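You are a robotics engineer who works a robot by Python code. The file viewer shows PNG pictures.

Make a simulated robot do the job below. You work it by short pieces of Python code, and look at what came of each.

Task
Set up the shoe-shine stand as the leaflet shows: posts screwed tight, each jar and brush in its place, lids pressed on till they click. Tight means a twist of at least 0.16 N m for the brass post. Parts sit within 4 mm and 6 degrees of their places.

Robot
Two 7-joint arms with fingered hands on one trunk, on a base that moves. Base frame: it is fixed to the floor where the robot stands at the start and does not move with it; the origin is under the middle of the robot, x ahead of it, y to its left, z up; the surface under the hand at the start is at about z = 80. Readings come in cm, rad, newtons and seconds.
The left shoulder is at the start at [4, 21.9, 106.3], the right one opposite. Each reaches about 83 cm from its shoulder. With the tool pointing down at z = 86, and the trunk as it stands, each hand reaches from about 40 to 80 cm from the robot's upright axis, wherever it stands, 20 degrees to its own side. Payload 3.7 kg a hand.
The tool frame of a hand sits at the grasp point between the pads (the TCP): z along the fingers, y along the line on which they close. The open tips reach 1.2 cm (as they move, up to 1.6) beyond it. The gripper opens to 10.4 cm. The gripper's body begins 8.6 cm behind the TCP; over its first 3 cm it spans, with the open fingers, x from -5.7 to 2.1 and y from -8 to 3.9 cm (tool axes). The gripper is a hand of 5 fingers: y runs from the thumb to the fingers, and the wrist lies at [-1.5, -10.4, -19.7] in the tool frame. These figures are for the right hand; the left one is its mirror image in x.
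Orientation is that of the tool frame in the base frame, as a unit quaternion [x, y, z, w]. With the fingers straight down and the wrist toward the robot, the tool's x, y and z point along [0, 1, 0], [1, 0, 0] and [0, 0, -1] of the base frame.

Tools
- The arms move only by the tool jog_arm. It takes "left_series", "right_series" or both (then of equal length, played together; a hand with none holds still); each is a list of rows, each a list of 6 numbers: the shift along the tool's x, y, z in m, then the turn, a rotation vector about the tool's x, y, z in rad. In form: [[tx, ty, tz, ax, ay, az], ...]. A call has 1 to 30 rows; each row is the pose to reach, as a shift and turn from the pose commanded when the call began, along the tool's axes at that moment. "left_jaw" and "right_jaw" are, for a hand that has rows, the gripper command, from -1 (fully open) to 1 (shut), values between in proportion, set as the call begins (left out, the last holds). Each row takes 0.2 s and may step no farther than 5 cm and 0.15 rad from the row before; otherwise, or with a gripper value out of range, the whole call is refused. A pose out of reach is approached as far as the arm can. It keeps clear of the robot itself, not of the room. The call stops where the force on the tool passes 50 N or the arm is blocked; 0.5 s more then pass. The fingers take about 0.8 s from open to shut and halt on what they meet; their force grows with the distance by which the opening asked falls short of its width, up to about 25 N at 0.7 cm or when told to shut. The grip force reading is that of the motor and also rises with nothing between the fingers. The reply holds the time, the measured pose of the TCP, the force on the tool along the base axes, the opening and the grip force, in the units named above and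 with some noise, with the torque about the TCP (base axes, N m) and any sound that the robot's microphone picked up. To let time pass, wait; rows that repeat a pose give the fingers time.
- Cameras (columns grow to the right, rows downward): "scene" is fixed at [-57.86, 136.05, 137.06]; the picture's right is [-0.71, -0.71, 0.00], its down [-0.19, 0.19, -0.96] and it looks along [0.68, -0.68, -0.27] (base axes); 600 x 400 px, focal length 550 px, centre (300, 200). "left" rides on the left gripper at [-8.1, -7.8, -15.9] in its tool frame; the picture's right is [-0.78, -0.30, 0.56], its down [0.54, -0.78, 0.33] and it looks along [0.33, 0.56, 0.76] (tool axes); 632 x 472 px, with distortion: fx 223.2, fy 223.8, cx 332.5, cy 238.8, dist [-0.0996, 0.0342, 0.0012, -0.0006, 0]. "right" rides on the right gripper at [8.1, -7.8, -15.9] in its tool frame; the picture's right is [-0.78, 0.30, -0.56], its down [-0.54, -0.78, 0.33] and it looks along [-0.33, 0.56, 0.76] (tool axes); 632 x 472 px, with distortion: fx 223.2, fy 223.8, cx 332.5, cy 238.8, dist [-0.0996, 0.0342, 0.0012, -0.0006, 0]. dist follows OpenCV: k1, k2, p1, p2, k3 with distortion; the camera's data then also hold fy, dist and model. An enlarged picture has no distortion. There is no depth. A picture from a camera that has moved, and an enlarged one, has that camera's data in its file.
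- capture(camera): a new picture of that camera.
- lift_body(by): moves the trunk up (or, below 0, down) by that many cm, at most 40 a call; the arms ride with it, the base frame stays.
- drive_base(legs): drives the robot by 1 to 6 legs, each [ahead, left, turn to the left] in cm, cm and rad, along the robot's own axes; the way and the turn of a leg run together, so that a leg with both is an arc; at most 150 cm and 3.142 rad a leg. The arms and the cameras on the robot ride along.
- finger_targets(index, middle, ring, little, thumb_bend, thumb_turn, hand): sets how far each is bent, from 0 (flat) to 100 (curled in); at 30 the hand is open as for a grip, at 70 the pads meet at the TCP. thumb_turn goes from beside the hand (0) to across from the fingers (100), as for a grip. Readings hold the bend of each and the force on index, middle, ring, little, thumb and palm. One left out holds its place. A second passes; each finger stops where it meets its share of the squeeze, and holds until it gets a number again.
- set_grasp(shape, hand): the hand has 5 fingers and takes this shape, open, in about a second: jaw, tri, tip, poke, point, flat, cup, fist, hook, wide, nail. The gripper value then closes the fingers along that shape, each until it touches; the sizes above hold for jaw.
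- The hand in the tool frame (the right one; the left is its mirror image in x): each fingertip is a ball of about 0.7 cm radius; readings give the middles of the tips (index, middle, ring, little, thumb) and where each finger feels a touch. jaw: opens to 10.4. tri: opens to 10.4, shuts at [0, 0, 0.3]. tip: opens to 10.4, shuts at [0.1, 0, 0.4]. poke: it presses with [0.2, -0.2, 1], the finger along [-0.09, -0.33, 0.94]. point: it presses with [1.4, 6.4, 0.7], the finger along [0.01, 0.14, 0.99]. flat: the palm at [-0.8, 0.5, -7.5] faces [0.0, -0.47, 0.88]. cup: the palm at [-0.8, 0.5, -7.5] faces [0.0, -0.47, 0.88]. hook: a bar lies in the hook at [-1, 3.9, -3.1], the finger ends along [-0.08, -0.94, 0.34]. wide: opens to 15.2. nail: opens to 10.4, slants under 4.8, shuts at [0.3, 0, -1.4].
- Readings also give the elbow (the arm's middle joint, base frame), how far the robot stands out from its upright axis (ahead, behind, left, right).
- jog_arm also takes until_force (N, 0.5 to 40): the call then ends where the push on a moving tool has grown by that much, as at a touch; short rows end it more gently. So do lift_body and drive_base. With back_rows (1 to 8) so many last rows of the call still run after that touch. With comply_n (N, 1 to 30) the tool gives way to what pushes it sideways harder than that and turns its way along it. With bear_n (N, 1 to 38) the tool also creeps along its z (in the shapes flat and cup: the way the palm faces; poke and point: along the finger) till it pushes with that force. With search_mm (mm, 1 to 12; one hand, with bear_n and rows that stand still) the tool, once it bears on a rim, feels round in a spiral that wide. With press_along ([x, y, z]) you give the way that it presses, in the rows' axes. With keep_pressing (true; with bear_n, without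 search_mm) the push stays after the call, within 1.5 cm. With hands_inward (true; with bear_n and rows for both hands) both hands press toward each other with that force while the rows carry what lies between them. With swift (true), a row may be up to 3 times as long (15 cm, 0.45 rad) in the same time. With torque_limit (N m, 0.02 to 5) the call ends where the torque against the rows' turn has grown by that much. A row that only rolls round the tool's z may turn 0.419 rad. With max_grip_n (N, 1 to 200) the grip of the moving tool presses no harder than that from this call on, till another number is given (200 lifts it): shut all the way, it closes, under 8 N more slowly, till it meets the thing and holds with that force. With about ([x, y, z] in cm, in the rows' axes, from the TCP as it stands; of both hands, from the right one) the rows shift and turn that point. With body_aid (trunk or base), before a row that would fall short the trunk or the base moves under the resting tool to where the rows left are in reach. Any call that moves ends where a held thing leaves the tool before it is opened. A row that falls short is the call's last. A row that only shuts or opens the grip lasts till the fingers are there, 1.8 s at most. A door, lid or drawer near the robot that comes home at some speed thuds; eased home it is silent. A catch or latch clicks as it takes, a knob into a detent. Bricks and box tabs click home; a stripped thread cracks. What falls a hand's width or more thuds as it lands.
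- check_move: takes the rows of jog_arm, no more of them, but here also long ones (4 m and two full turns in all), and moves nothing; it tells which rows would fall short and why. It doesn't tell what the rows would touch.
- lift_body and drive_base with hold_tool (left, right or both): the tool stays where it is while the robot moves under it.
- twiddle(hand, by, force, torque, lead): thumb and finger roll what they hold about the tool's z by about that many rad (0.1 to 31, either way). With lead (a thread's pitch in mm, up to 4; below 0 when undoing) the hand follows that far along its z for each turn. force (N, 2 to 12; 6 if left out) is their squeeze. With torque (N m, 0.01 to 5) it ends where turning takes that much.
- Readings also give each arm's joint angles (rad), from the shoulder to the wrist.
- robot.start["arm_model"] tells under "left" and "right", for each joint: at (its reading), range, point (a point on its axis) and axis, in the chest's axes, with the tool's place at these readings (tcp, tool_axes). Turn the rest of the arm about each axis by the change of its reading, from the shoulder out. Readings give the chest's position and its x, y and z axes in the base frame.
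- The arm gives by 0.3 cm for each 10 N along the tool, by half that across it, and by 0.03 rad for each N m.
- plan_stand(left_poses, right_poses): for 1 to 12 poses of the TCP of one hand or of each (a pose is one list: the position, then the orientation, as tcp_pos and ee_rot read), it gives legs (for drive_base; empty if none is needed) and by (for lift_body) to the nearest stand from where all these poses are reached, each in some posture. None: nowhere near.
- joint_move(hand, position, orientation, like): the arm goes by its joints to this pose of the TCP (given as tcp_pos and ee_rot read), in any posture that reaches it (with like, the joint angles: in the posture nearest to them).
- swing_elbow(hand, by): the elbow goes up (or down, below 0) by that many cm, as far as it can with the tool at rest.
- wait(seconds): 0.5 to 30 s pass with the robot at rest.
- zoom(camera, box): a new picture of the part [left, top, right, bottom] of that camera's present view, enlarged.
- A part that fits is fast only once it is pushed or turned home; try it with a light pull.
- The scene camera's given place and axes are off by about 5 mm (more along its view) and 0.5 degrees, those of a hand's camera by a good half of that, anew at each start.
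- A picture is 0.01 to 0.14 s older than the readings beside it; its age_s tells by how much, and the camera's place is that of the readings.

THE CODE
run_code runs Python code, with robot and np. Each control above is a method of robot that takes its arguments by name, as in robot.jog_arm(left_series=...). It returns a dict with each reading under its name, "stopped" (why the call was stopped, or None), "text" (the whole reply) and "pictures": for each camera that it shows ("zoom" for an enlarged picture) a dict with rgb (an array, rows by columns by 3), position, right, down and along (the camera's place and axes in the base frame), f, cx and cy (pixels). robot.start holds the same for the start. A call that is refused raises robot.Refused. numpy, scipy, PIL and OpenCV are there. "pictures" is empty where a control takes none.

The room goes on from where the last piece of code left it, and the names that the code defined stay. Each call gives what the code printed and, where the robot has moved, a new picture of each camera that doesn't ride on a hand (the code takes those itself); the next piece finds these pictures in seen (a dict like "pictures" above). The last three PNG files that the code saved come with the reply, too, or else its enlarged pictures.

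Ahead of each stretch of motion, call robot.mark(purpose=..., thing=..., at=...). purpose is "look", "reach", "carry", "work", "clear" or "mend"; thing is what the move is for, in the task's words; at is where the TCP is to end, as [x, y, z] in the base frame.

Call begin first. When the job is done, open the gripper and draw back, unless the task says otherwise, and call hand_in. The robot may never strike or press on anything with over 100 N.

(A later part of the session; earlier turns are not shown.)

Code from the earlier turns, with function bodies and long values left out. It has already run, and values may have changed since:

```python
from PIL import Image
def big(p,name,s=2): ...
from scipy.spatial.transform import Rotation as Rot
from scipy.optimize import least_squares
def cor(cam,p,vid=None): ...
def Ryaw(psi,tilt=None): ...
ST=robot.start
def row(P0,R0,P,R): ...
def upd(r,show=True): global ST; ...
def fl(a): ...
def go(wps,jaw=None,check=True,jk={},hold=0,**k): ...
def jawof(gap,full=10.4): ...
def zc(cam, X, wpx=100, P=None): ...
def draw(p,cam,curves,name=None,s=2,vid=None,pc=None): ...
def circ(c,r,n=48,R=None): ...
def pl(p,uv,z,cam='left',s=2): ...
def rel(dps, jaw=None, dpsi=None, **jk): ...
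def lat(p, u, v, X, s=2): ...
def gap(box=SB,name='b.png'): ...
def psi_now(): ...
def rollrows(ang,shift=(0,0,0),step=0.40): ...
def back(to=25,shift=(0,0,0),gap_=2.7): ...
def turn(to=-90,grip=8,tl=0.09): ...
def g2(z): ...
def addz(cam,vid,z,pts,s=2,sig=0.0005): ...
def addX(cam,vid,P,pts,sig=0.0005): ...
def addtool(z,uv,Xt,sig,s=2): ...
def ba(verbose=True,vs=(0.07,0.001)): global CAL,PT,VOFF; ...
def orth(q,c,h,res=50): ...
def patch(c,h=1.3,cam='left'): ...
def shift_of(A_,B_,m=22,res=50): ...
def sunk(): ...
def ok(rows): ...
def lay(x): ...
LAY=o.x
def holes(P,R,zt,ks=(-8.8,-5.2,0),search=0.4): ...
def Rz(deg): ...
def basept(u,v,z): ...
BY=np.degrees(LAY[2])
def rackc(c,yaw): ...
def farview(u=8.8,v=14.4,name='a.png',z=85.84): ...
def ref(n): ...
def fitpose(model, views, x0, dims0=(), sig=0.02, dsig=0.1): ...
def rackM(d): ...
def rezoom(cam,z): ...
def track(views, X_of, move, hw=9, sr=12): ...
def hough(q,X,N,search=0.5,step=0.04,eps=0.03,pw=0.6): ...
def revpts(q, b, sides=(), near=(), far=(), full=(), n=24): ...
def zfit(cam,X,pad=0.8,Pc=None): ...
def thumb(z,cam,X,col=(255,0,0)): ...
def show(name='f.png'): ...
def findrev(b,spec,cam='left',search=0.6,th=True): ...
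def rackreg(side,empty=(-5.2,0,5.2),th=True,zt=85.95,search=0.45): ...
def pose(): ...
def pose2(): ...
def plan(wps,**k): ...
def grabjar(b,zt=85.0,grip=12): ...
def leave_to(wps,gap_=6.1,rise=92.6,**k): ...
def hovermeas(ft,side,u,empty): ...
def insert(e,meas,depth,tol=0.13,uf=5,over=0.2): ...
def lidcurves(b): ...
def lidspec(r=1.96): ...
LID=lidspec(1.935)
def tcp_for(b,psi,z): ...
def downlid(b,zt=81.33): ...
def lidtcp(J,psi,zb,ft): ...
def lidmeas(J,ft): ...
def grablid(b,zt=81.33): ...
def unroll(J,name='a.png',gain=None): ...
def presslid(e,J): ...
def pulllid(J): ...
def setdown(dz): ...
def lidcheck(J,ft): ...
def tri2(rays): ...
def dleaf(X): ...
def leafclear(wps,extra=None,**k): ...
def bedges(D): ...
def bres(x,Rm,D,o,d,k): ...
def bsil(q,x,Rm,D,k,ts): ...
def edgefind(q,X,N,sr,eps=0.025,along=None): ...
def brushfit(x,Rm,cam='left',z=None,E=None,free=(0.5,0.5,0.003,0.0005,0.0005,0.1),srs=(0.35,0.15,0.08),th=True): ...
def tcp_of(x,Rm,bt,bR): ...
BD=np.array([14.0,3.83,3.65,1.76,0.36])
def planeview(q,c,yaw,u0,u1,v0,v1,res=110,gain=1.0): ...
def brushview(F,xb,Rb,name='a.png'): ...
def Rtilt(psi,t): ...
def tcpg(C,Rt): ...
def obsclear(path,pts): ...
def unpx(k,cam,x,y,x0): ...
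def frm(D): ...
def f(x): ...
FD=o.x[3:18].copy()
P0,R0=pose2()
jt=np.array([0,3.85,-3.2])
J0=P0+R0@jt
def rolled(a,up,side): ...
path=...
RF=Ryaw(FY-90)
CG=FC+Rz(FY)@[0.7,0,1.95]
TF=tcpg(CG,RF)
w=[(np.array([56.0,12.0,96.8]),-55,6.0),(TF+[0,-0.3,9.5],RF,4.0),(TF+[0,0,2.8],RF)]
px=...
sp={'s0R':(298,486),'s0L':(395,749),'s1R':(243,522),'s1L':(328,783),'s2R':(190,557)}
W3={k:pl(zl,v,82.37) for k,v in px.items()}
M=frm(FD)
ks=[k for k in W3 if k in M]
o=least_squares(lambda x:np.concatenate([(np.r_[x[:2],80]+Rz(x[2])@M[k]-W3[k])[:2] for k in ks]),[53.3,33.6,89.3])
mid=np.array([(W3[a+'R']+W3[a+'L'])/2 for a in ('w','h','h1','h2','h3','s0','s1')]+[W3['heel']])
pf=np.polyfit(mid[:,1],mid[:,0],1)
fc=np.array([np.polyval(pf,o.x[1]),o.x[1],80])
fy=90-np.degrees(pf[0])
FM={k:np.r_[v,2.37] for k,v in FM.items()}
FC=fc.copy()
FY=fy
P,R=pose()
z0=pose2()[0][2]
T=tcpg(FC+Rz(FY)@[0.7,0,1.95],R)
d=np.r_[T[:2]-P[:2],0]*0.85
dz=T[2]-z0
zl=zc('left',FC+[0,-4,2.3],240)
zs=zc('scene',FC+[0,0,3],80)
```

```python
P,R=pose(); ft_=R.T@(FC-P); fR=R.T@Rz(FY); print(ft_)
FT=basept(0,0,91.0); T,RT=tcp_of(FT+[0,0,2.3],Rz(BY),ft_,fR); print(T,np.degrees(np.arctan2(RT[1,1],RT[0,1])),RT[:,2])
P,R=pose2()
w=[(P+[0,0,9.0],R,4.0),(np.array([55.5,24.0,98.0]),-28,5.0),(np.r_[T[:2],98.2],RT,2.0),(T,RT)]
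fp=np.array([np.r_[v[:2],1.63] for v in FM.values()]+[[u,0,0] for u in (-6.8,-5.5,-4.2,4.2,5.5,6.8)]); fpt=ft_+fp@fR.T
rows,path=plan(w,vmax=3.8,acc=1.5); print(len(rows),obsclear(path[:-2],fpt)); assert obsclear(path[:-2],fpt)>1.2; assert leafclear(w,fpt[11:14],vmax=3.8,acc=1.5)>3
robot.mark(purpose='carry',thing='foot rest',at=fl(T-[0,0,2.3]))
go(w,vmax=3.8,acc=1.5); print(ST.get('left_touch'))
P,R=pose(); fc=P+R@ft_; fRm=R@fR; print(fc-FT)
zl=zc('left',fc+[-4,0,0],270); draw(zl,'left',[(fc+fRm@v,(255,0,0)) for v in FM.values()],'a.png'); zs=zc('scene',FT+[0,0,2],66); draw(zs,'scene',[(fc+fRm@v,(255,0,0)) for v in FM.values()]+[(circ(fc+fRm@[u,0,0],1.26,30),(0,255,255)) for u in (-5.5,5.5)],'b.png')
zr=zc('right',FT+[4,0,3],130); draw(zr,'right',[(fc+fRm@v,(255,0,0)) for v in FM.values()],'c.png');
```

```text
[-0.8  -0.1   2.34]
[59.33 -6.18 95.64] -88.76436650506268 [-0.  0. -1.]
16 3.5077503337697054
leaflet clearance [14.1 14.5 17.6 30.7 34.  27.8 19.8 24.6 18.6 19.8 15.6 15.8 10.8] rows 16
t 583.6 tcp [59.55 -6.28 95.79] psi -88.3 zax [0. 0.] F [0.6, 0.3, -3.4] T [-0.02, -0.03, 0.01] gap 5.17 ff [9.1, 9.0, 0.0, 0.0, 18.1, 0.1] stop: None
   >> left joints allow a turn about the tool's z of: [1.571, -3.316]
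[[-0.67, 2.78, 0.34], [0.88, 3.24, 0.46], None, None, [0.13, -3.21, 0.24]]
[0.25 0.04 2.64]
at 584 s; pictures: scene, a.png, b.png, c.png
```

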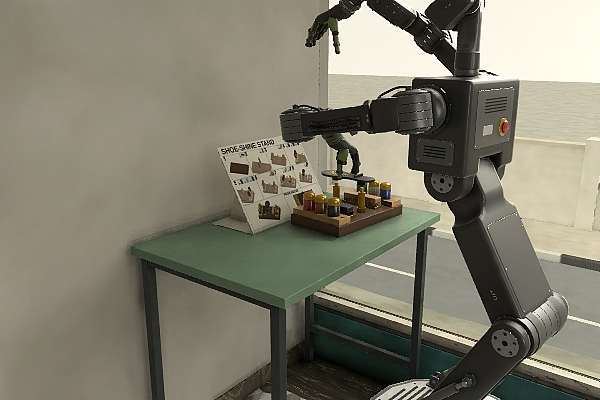

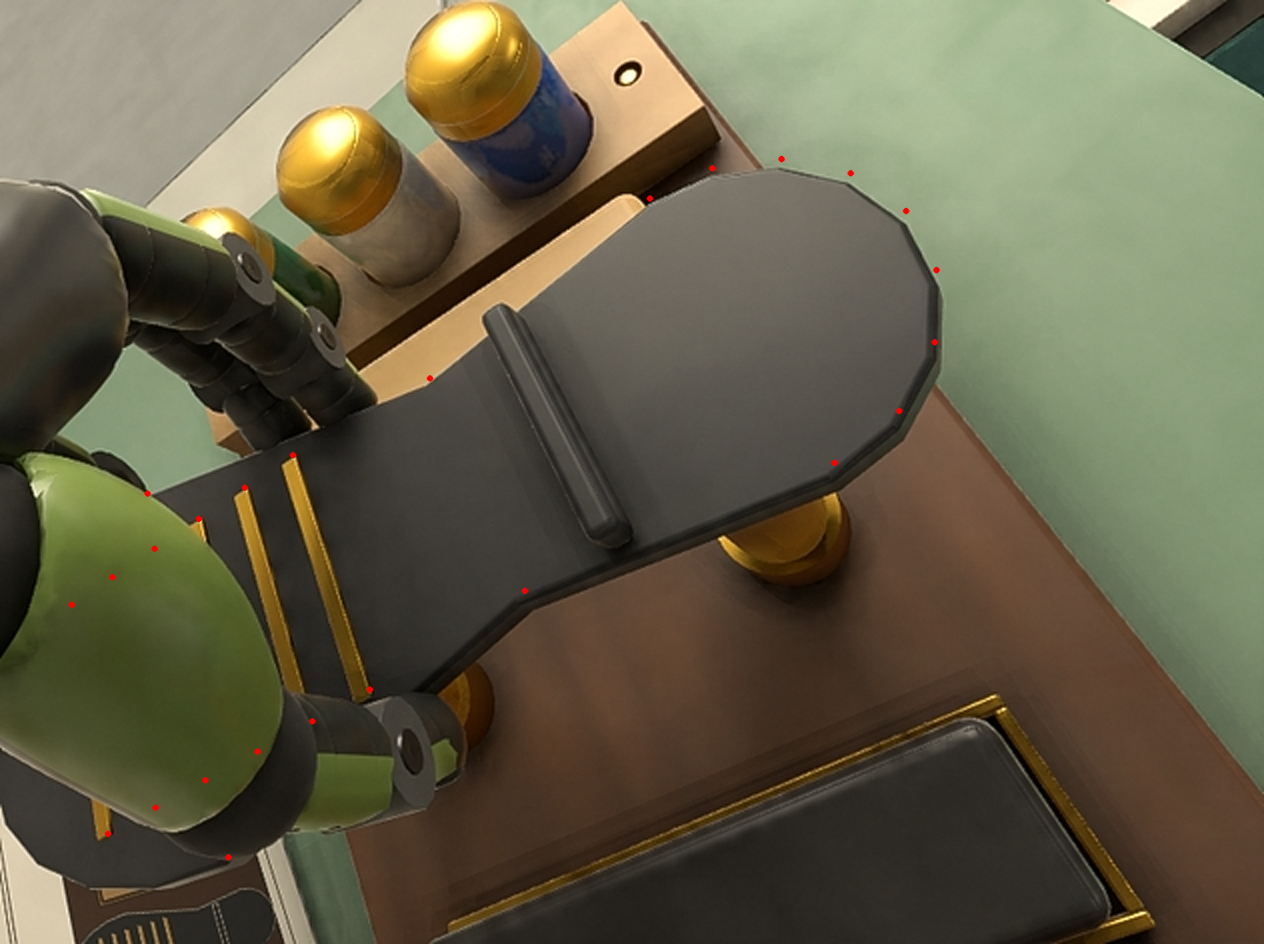

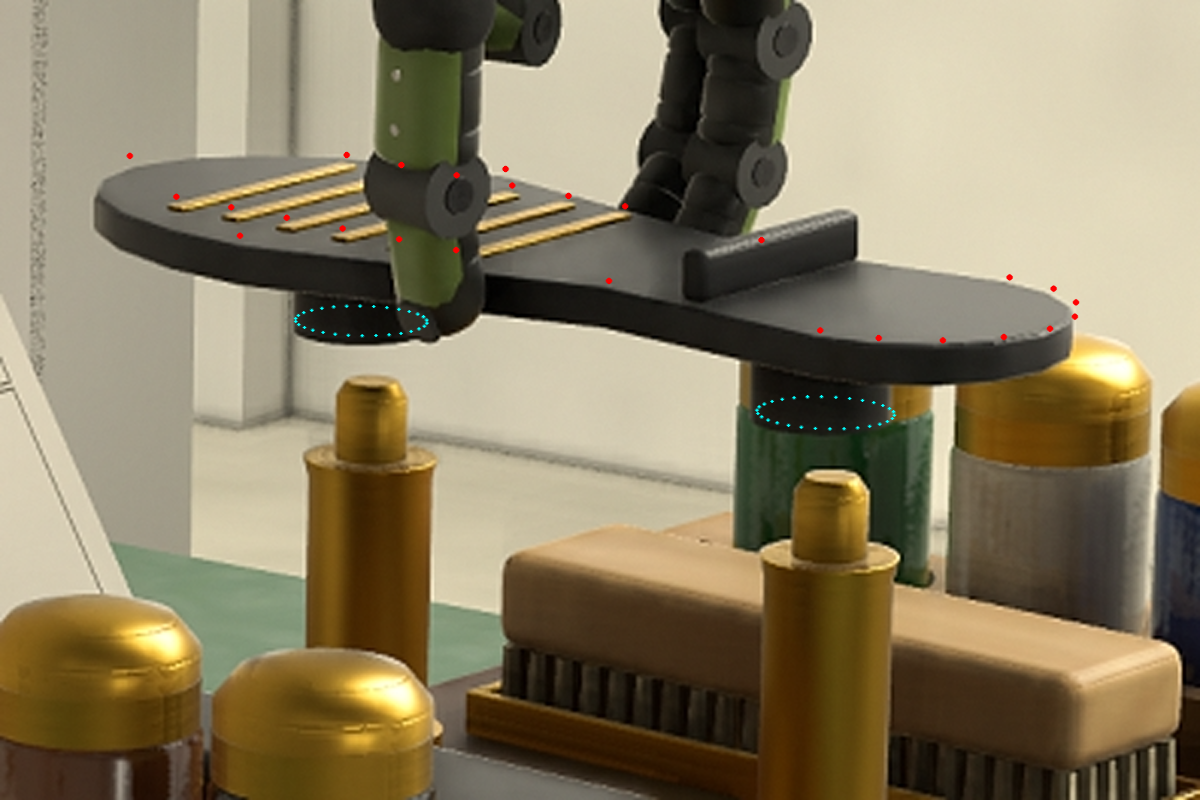

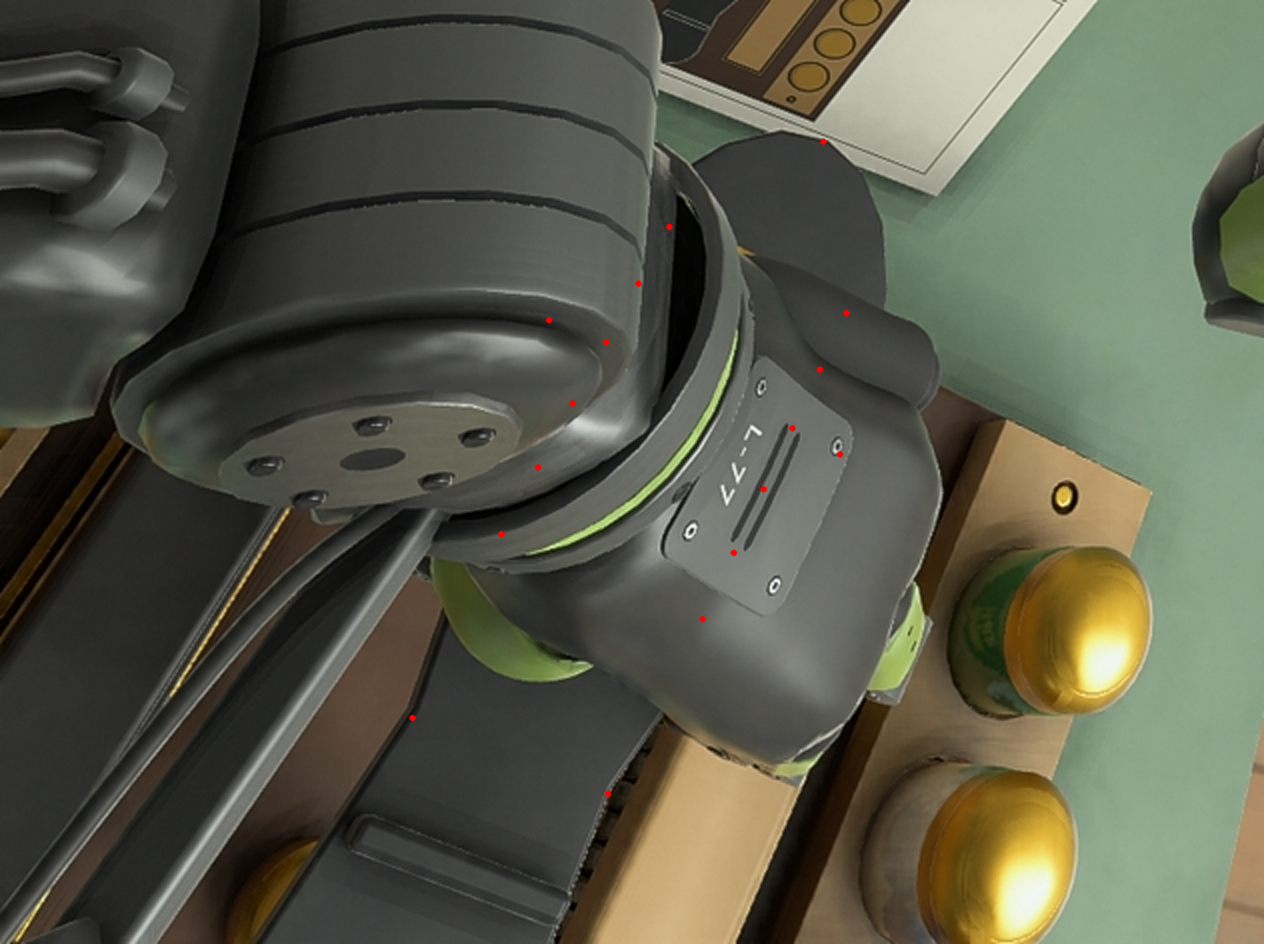

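```python
ptsL={'hR':(648,209),'h1R':(710,178),'h2R':(779,168),'h3R':(849,185),'heel':(906,223),'h3L':(936,285),'h2L':(935,358),'h1L':(899,426),'hL':(835,475),'wL':(524,599),'wR':(428,386),'s0R':(290,460),'s0L':(364,697),'s1R':(242,492),'s2R':(197,522),'s5L':(103,837),'fL_NR':(998,696),'fL_NL':(1154,926),'pNR':(628,74)}
print(list(lay(LAY).keys()))
ptsS={'s5L':(174,208),'s5R':(351,166),'s4L':(229,218),'s3L':(283,228),'s2L':(338,238),'s0R':(625,216),'s1R':(571,207),'fR_FL':(467,691)}
xf,Rf=fitpose(lambda d:FM,[('left',zl,ptsL),('scene',zs,ptsS)],np.r_[fc,0,0,np.radians(1.2)])
for u in (-5.5,5.5): print(u,Rz(BY).T@(xf+Rf@[u,0,0]-basept(u,0,92.5)),'lateral',(xf+Rf@[u,0,0]-basept(u,0,92.5))[:2]@[.707,.707])
def sockview(xf,Rf,name='b.png'):
    ims=[]
    for u in (5.5,-5.5):
        z=zc('scene',basept(u,0,92.6),22); ims.append(draw(z,'scene',[(circ(xf+Rf@[u,0,0],1.3,36),(0,255,255)),(circ(basept(u,0,91.0),1.3,36),(255,0,0)),(circ(basept(u,0,92.5),0.5,20),(255,0,0))])[:,250:950])
    Image.fromarray(np.hstack(ims)).save(name)
sockview(xf,Rf)
z=zc('left',basept(-5.5,0,85),70); draw(z,'left',[(circ(basept(-5.5,0,84.0),1.55,60),(255,0,0)),(circ(basept(-5.5,0,85.5),1.55,60),(0,255,255))],'a.png');
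```

```text
['pFL', 'pNL', 'pFR', 'pNR', 'sF', 'sN', 'fL_FL', 'fL_FR', 'fL_NL', 'fL_NR', 'fR_FL', 'fR_FR', 'fR_NL', 'fR_NR']
fit [58.82 -6.08 93.42] [-0.15  0.1   1.5 ] dims [] rms 0.88043501249287 voff [array([-0.07, -0.13, -0.22]), array([-0.01, -0.02, -0.  ])]
-5.5 [ 0.29 -0.    0.93] lateral 0.20550923036960586
5.5 [0.29 0.01 0.91] lateral 0.21441549301034202
at 584 s; pictures: b.png, a.png
```

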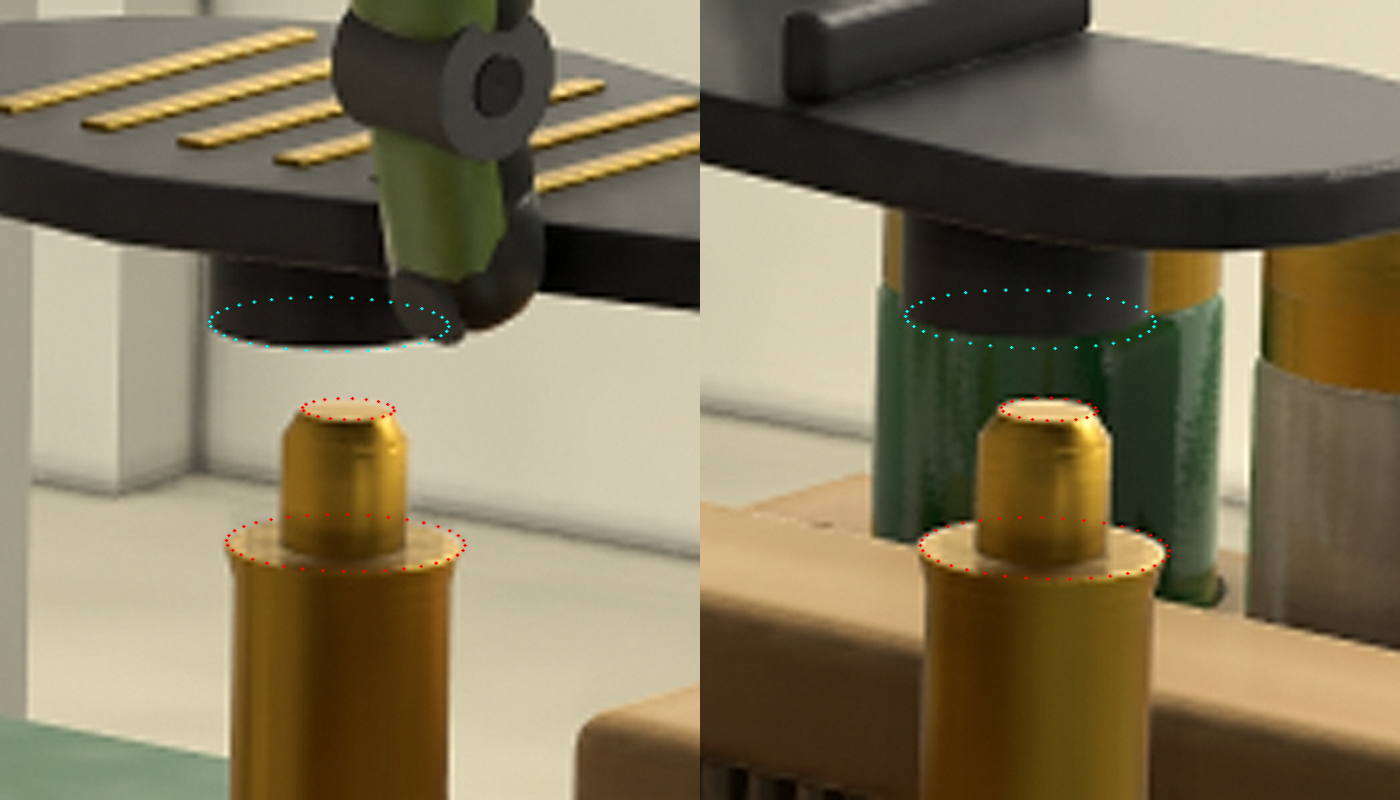

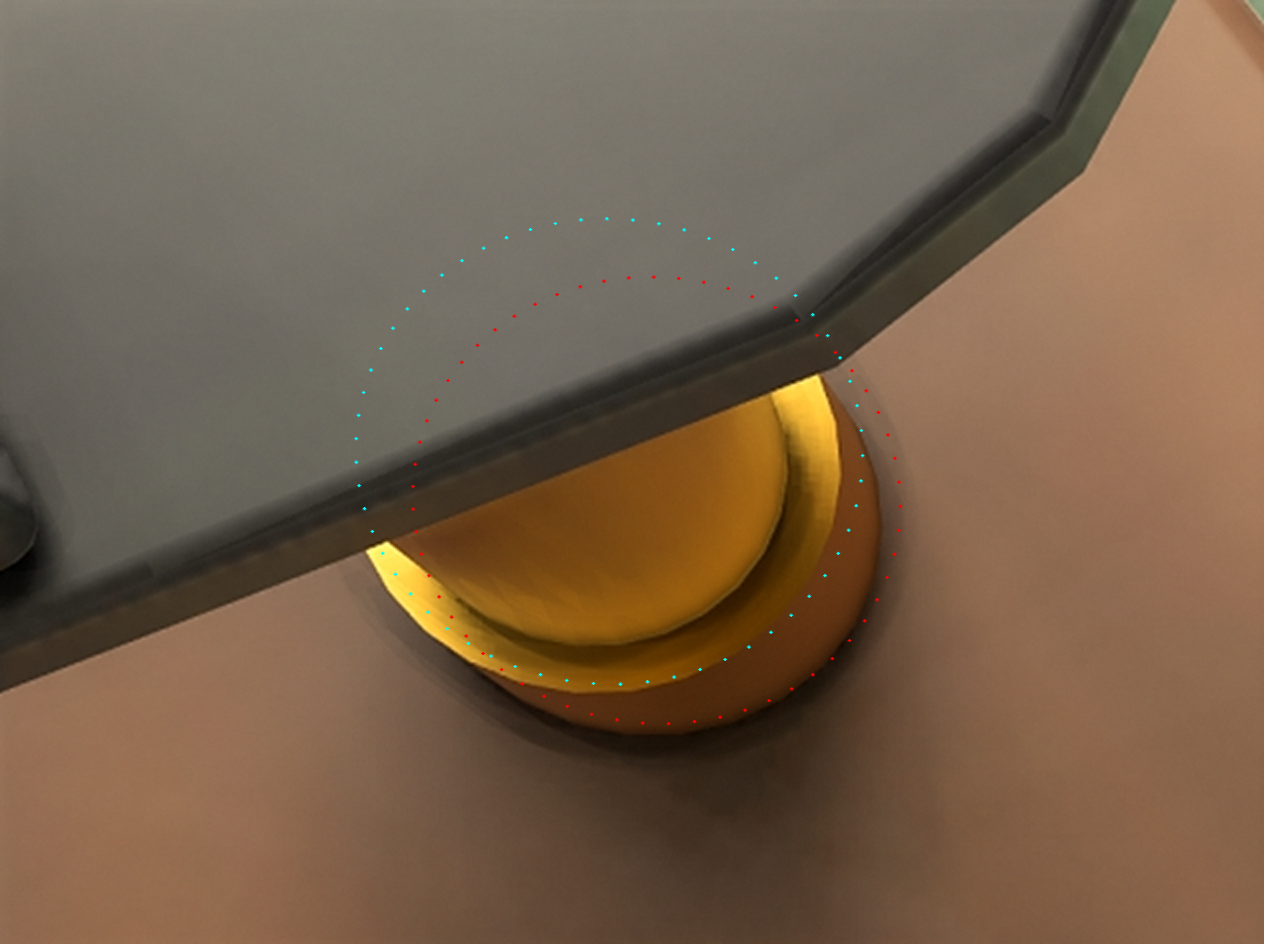

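```python
P1,R1=pose(); d=Rz(BY)@np.array([-0.32,-0.03,0])*0.8
rel([d*.6+[0,0,-0.33],d+[0,0,-0.68]])
P2,R2=pose(); mv=P2-P1; print(mv)
V=track([('left',zl,ptsL),('scene',zs,ptsS)],lambda k:((xf+Rf@FM[k],True) if k in FM else (ref(k),False)),mv)
xf2,Rf2=fitpose(lambda d:FM,V,np.r_[xf+mv,0,0,np.radians(1.5)])
for u in (-5.5,5.5): print(u,Rz(BY).T@(xf2+Rf2@[u,0,0]-basept(u,0,92.5)))
sockview(xf2,Rf2)
```

```text
t 584.5 tcp [59.27 -6.12 94.98] psi -88.1 zax [0. 0.] F [0.2, 1.0, -5.1] T [-0.04, 0.03, 0.01] gap 5.17 ff [9.1, 8.9, 0.0, 0.0, 18.0, 0.1] stop: None
   >> left joints allow a turn about the tool's z of: [1.571, -3.316]
[-0.28 -0.07 -0.94]
left 18 of 19 ['hR']
scene 8 of 8 []
fit [58.56 -6.07 92.66] [-0.19  0.39  1.48] dims [] rms 1.3550468190802045 voff [array([-0.05, -0.05, -0.05]), array([-0.01, -0.02, -0.01])]
-5.5 [0.02 0.02 0.2 ]
5.5 [0.02 0.03 0.12]
at 584 s; pictures: scene, b.png
```

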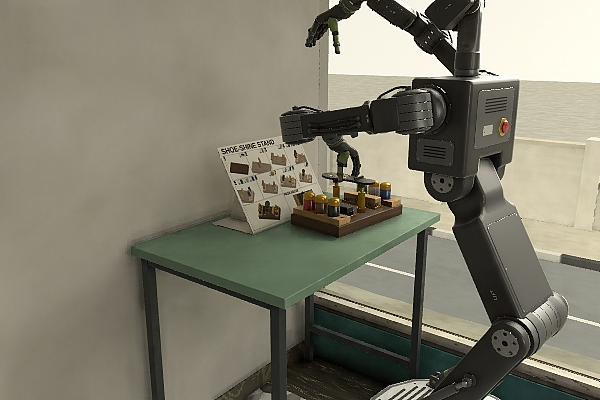

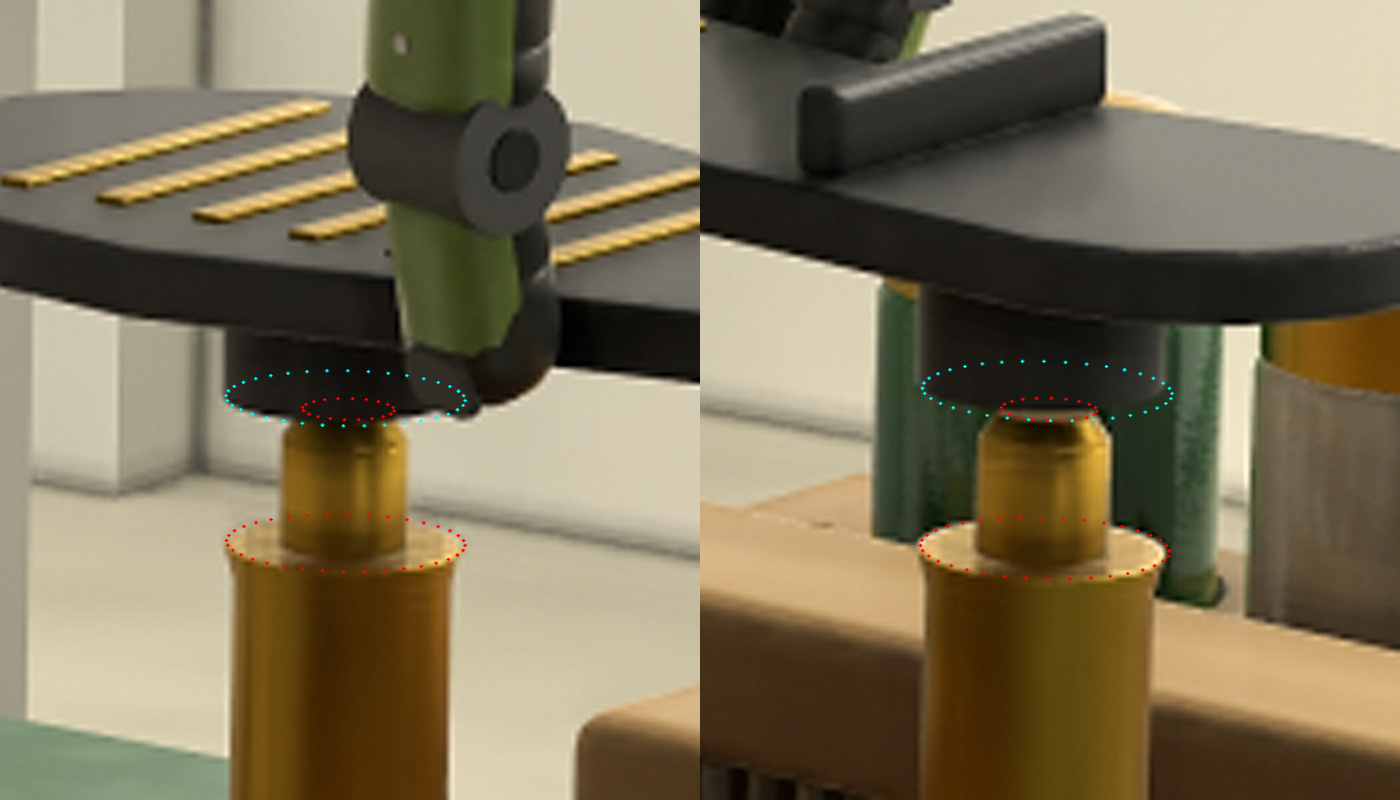

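```python
z0=pose2()[0][2]; d=np.array([-0.04,-0.04,0])
r=rel([d+[0,0,-z] for z in (0.15,0.35,0.6,0.95,1.3,1.6,1.8,1.98,2.15)],until_force=7); print('gone',z0-pose2()[0][2],ST.get('left_touch'))
sockview(FT,Rz(BY))
```

```text
t 586.9 tcp [59.32 -6.19 93.31] psi -88.1 zax [-0.   0.1] F [-1.1, 0.6, -1.3] T [0.06, 0.0, -0.02] gap 5.17 ff [8.9, 8.8, 0.0, 0.0, 19.2, 0.0] stop: stopped in row 9 (left hand): the force on the tool changed by as much as was asked; the commanded pose now lies on the row's line, as far along as the tool got
   >> left joints allow a turn about the tool's z of: [1.396, -3.316] | stopped in row 9 (left hand): the force on the tool changed by as much as was asked; the commanded pose now lies on the row's line, as far along as the tool got
gone 1.6293330842268574 [[-0.76, 2.65, 0.42], [0.92, 3.11, 0.52], None, None, [0.08, -3.17, 0.27]]
at 587 s; pictures: scene, b.png
```

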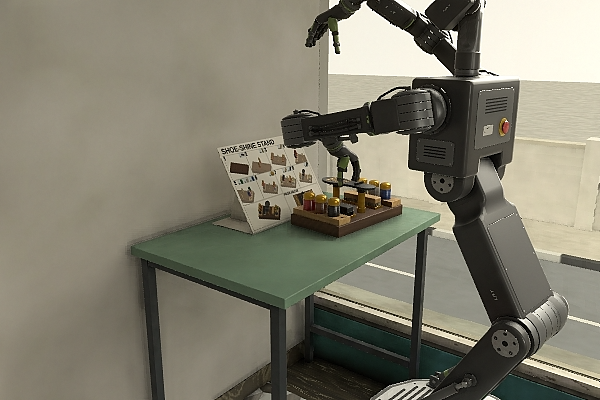

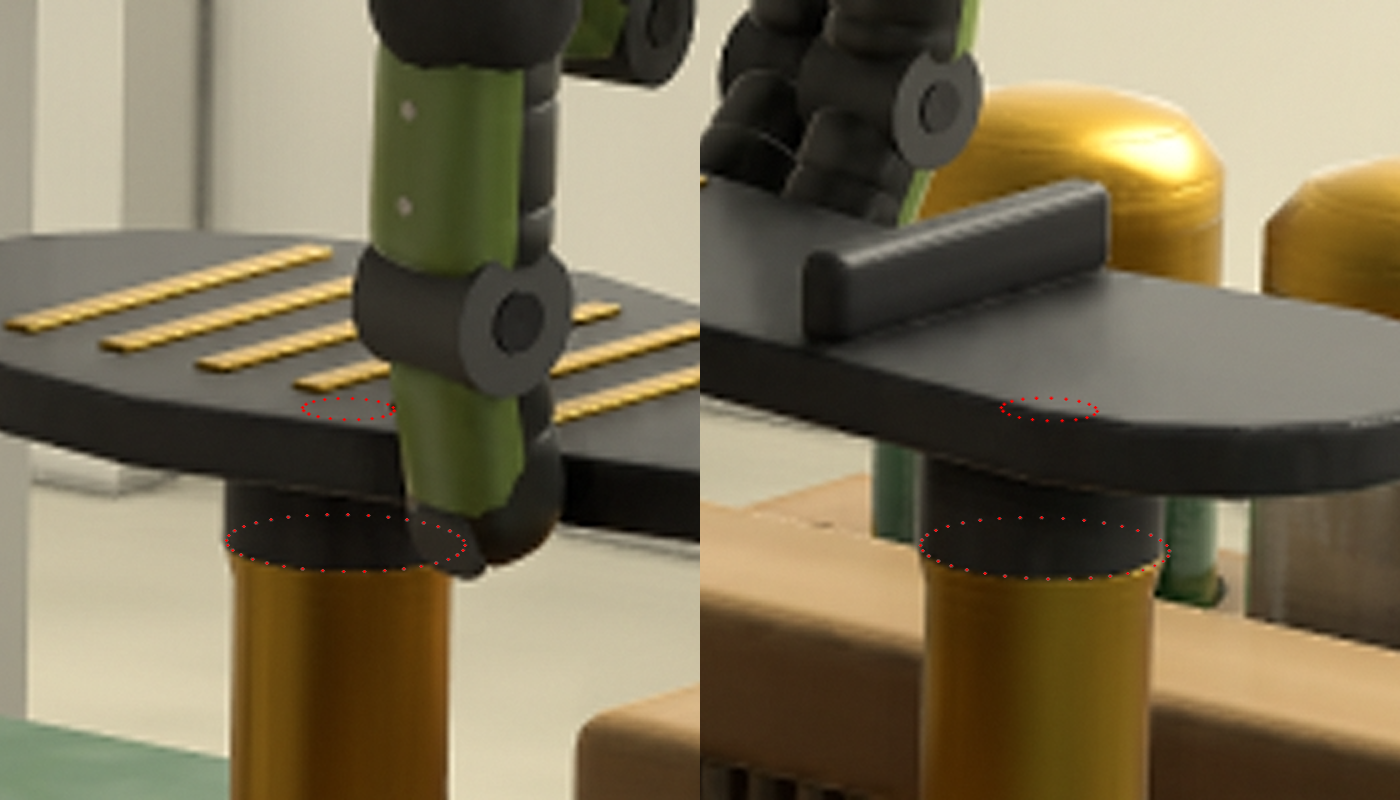

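```python
robot.mark(purpose='clear',thing='foot rest',at=[45,16,103])
P,R=pose2(); rows,path=plan([([P[0],P[1],100.0],R,3.0),(np.array([45.0,16.0,103.0]),-65)],vmax=3.6,acc=1.8)
upd(robot.jog_arm(left_series=ok([[0,0,0,0,0,0]]*2+rows),left_jaw=-1.0))
zs=zc('scene',basept(0,0,87.5),130); big(zs,'a.png',2)
zr=zc('right',basept(0,0,88),230); big(zr,'b.png',2)
zl=zc('left',basept(0,0,88),230); big(zl,'c.png',2)
```

```text
t 595.4 tcp [ 44.93  16.23 102.88] psi -65.3 zax [ 0.4 -0. ] F [0.6, -0.2, 0.6] T [0.01, 0.01, 0.0] gap 9.56 ff [0.0, 0.1, 0.0, 0.1, 0.0, 0.1] stop: None
   >> left joints allow a turn about the tool's z of: [3.491, -0.175]
at 599 s; pictures: scene, a.png, b.png, c.png
```

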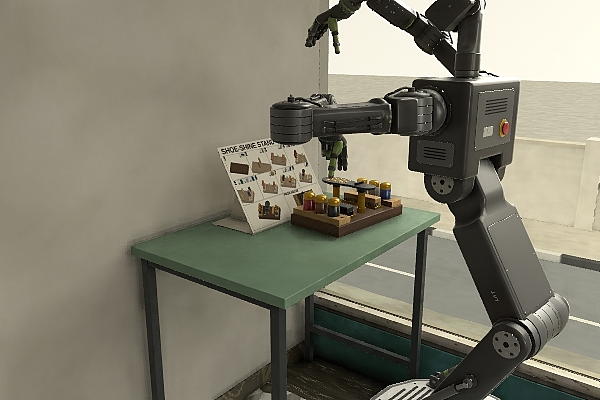

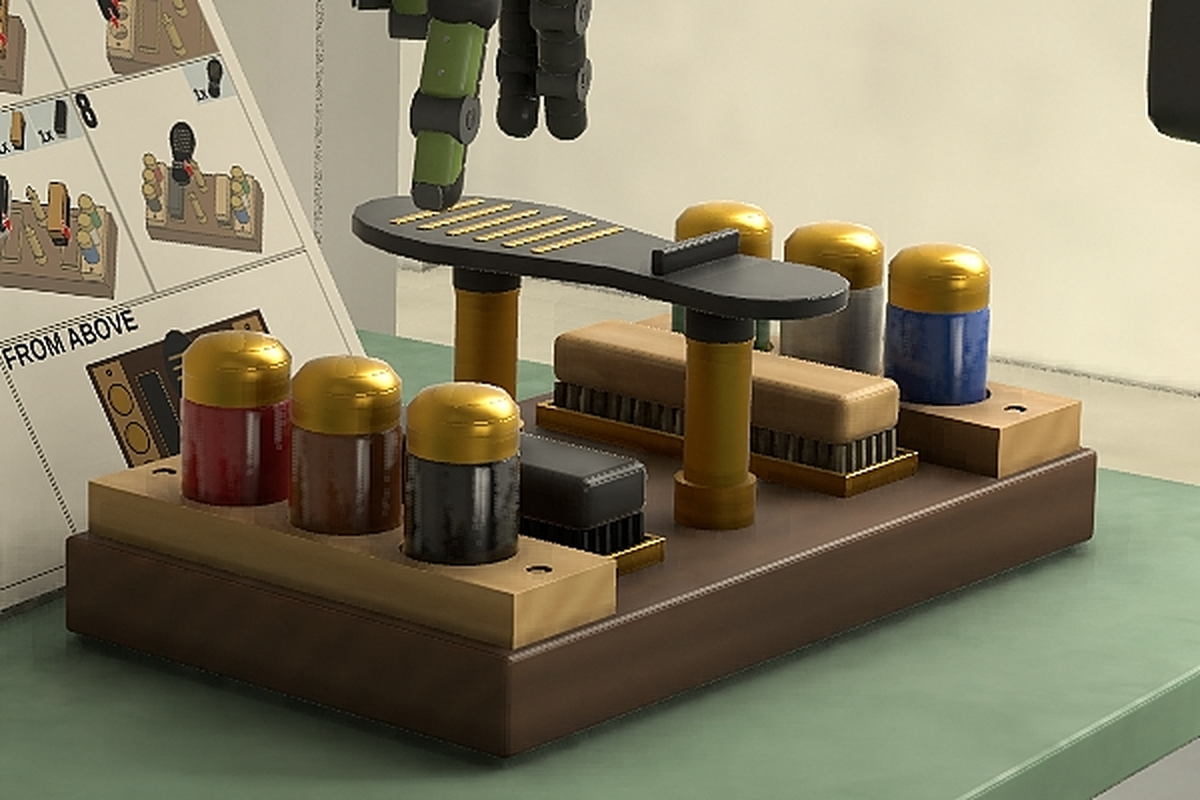

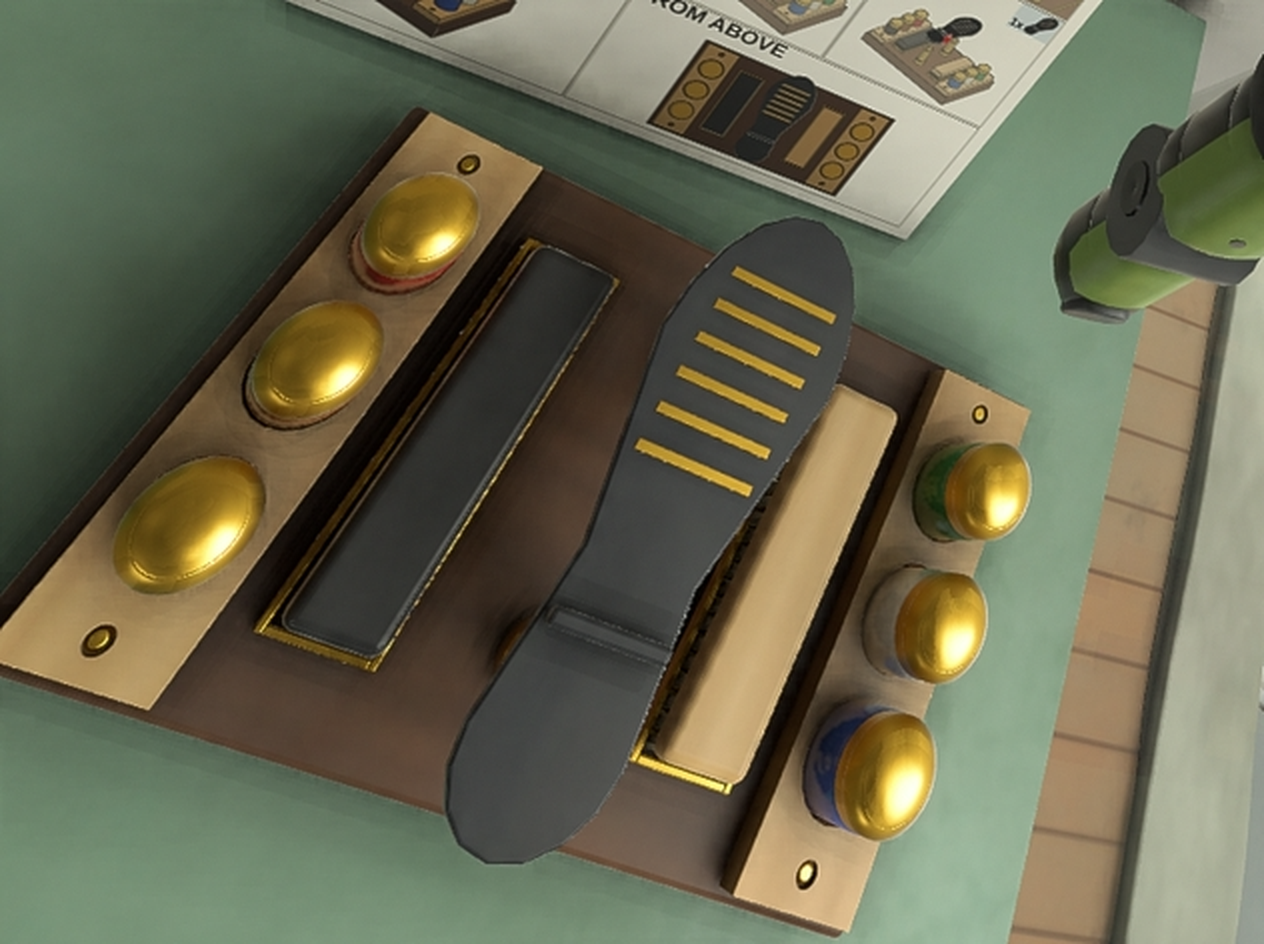

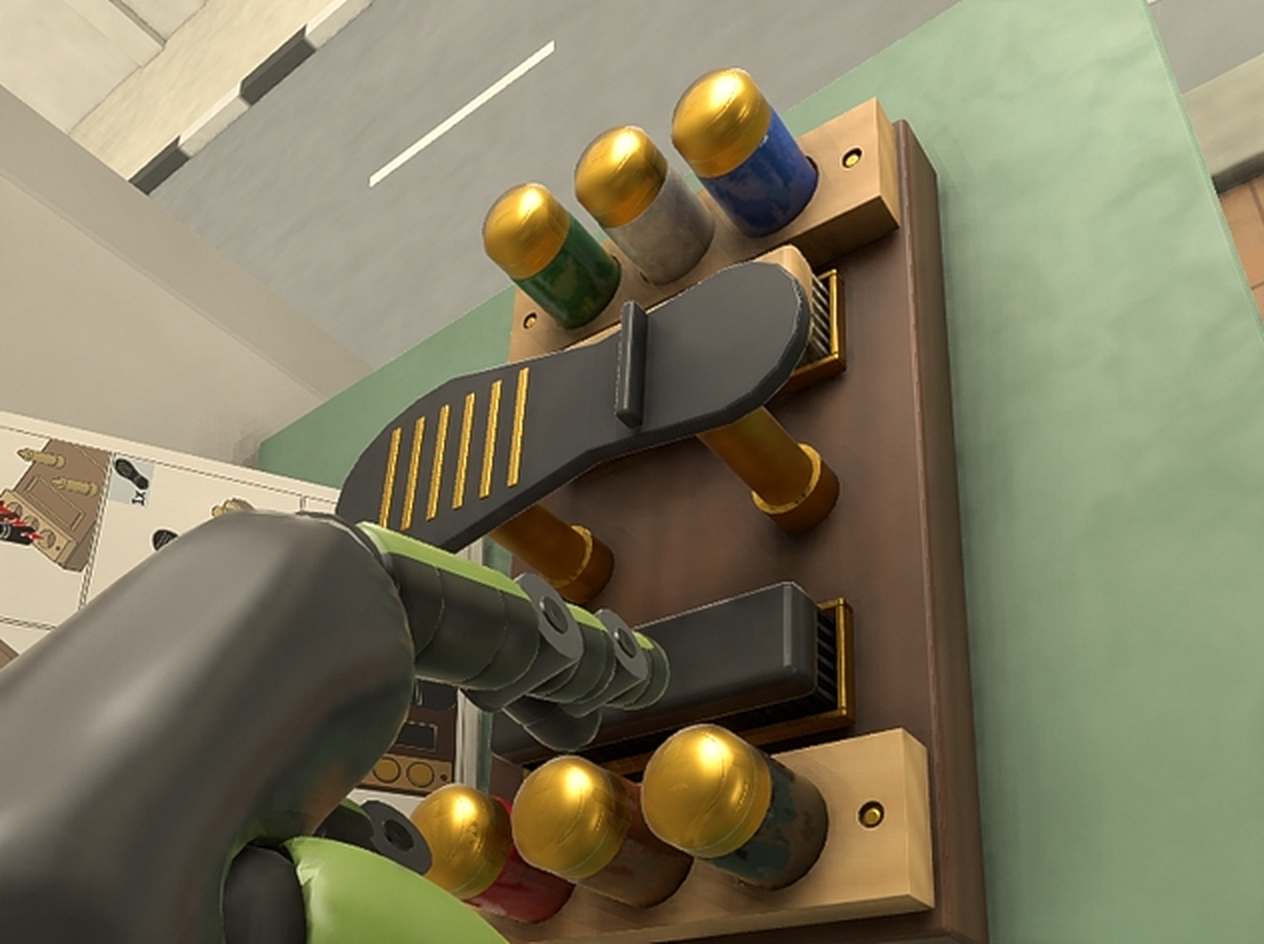

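```python
def ideal(q):
    cv=[]
    for s in (1,-1):
        for u in (-5.2,0,5.2): X,N=revpts(q,basept(u,14.4*s,89.6),**LID); cv.append((X,(255,0,0)))
        cv.append((np.vstack([bsil(q,basept(0,7.8*s,84),Rz(BY),BD,k,np.linspace(*v))[0] for k,v in {'tR':(-6.6,6.6,30),'bL':(-6.6,6.6,30),'bN':(-1.5,1.5,8)}.items()]),(0,255,255)))
    cv.append((np.array([FT+Rz(BY)@v for v in FM.values()]),(255,0,255))); return cv
z1=zc('scene',basept(0,-8,89),76); draw(z1,'scene',ideal(cor('scene',z1)),'a.png')
z2=zc('scene',basept(0,11,88),64); draw(z2,'scene',ideal(cor('scene',z2)),'b.png')
z3=zc('right',basept(0,0,88),220); draw(z3,'right',ideal(cor('right',z3)),'c.png')
for s in (1,-1):
    for u in (-5.2,0,5.2): findrev(basept(u,14.4*s,89.6),LID,cam='right',search=0.5,th=False)
```

```text
code89:13: RuntimeWarning: invalid value encountered in arccos
  t=np.arccos(r/d)
code89:15: RuntimeWarning: invalid value encountered in arccos
  for z,r in near: t=np.arccos(r/d); add(a0+np.linspace(-t,t,n),z,r)
Traceback (most recent call last):
  File "code163", line 9, in <module>
    z3=zc('right',basept(0,0,88),220); draw(z3,'right',ideal(cor('right',z3)),'c.png')
                                       ~~~~^^^^^^^^^^^^^^^^^^^^^^^^^^^^^^^^^^^^^^^^^^^
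  File "code22", line 14, in draw
    for u,v in uv: cv2.circle(im,(int(round(u*8)),int(round(v*8))),8 if len(uv)>1 else 20,col,-1,cv2.LINE_AA,3)
                                      ~~~~~^^^^^
ValueError: cannot convert float NaN to integer
at 604 s; pictures: a.png, b.png
```

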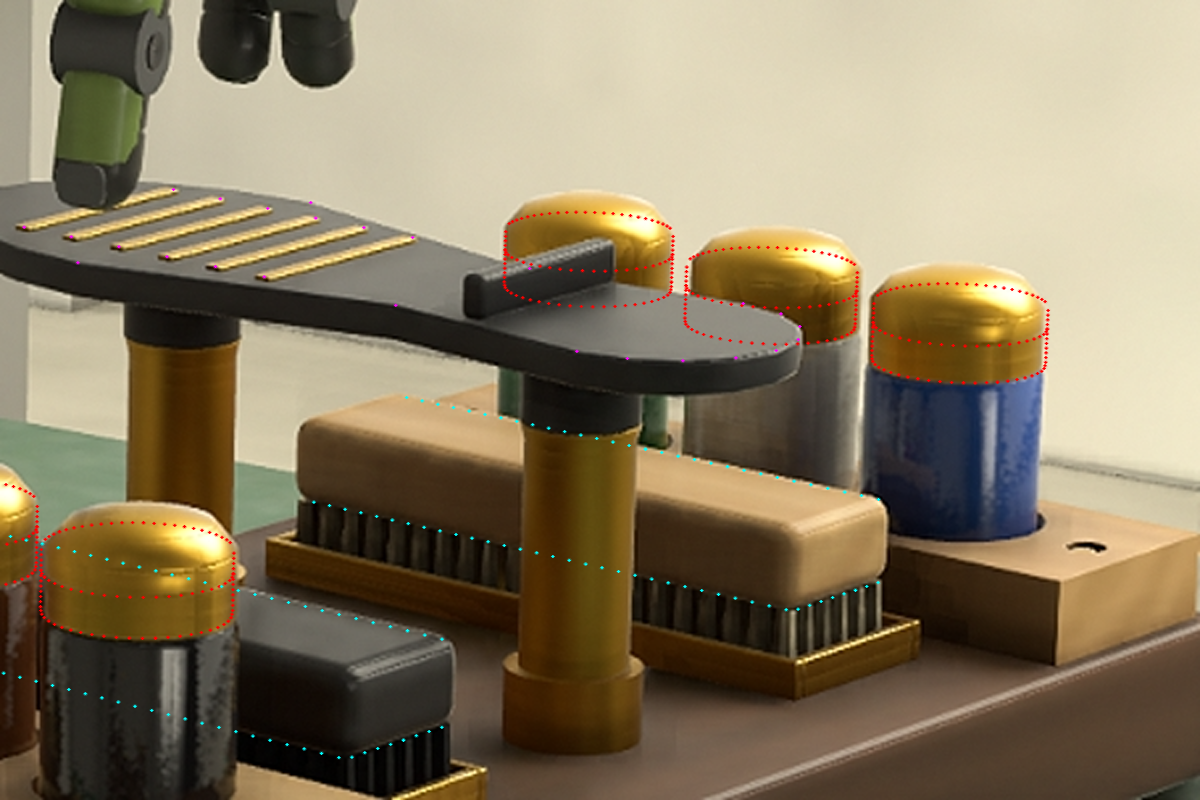

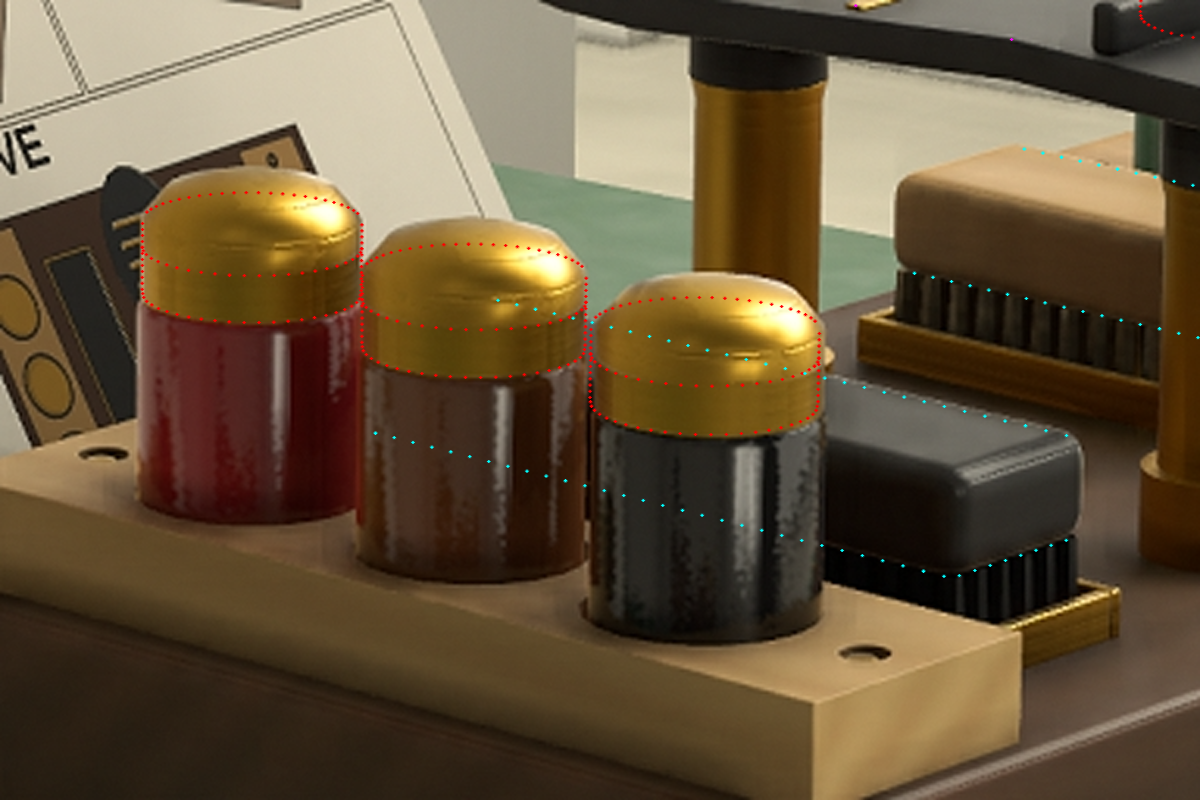

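Request:
hand_in()

```text
Handed in.
```

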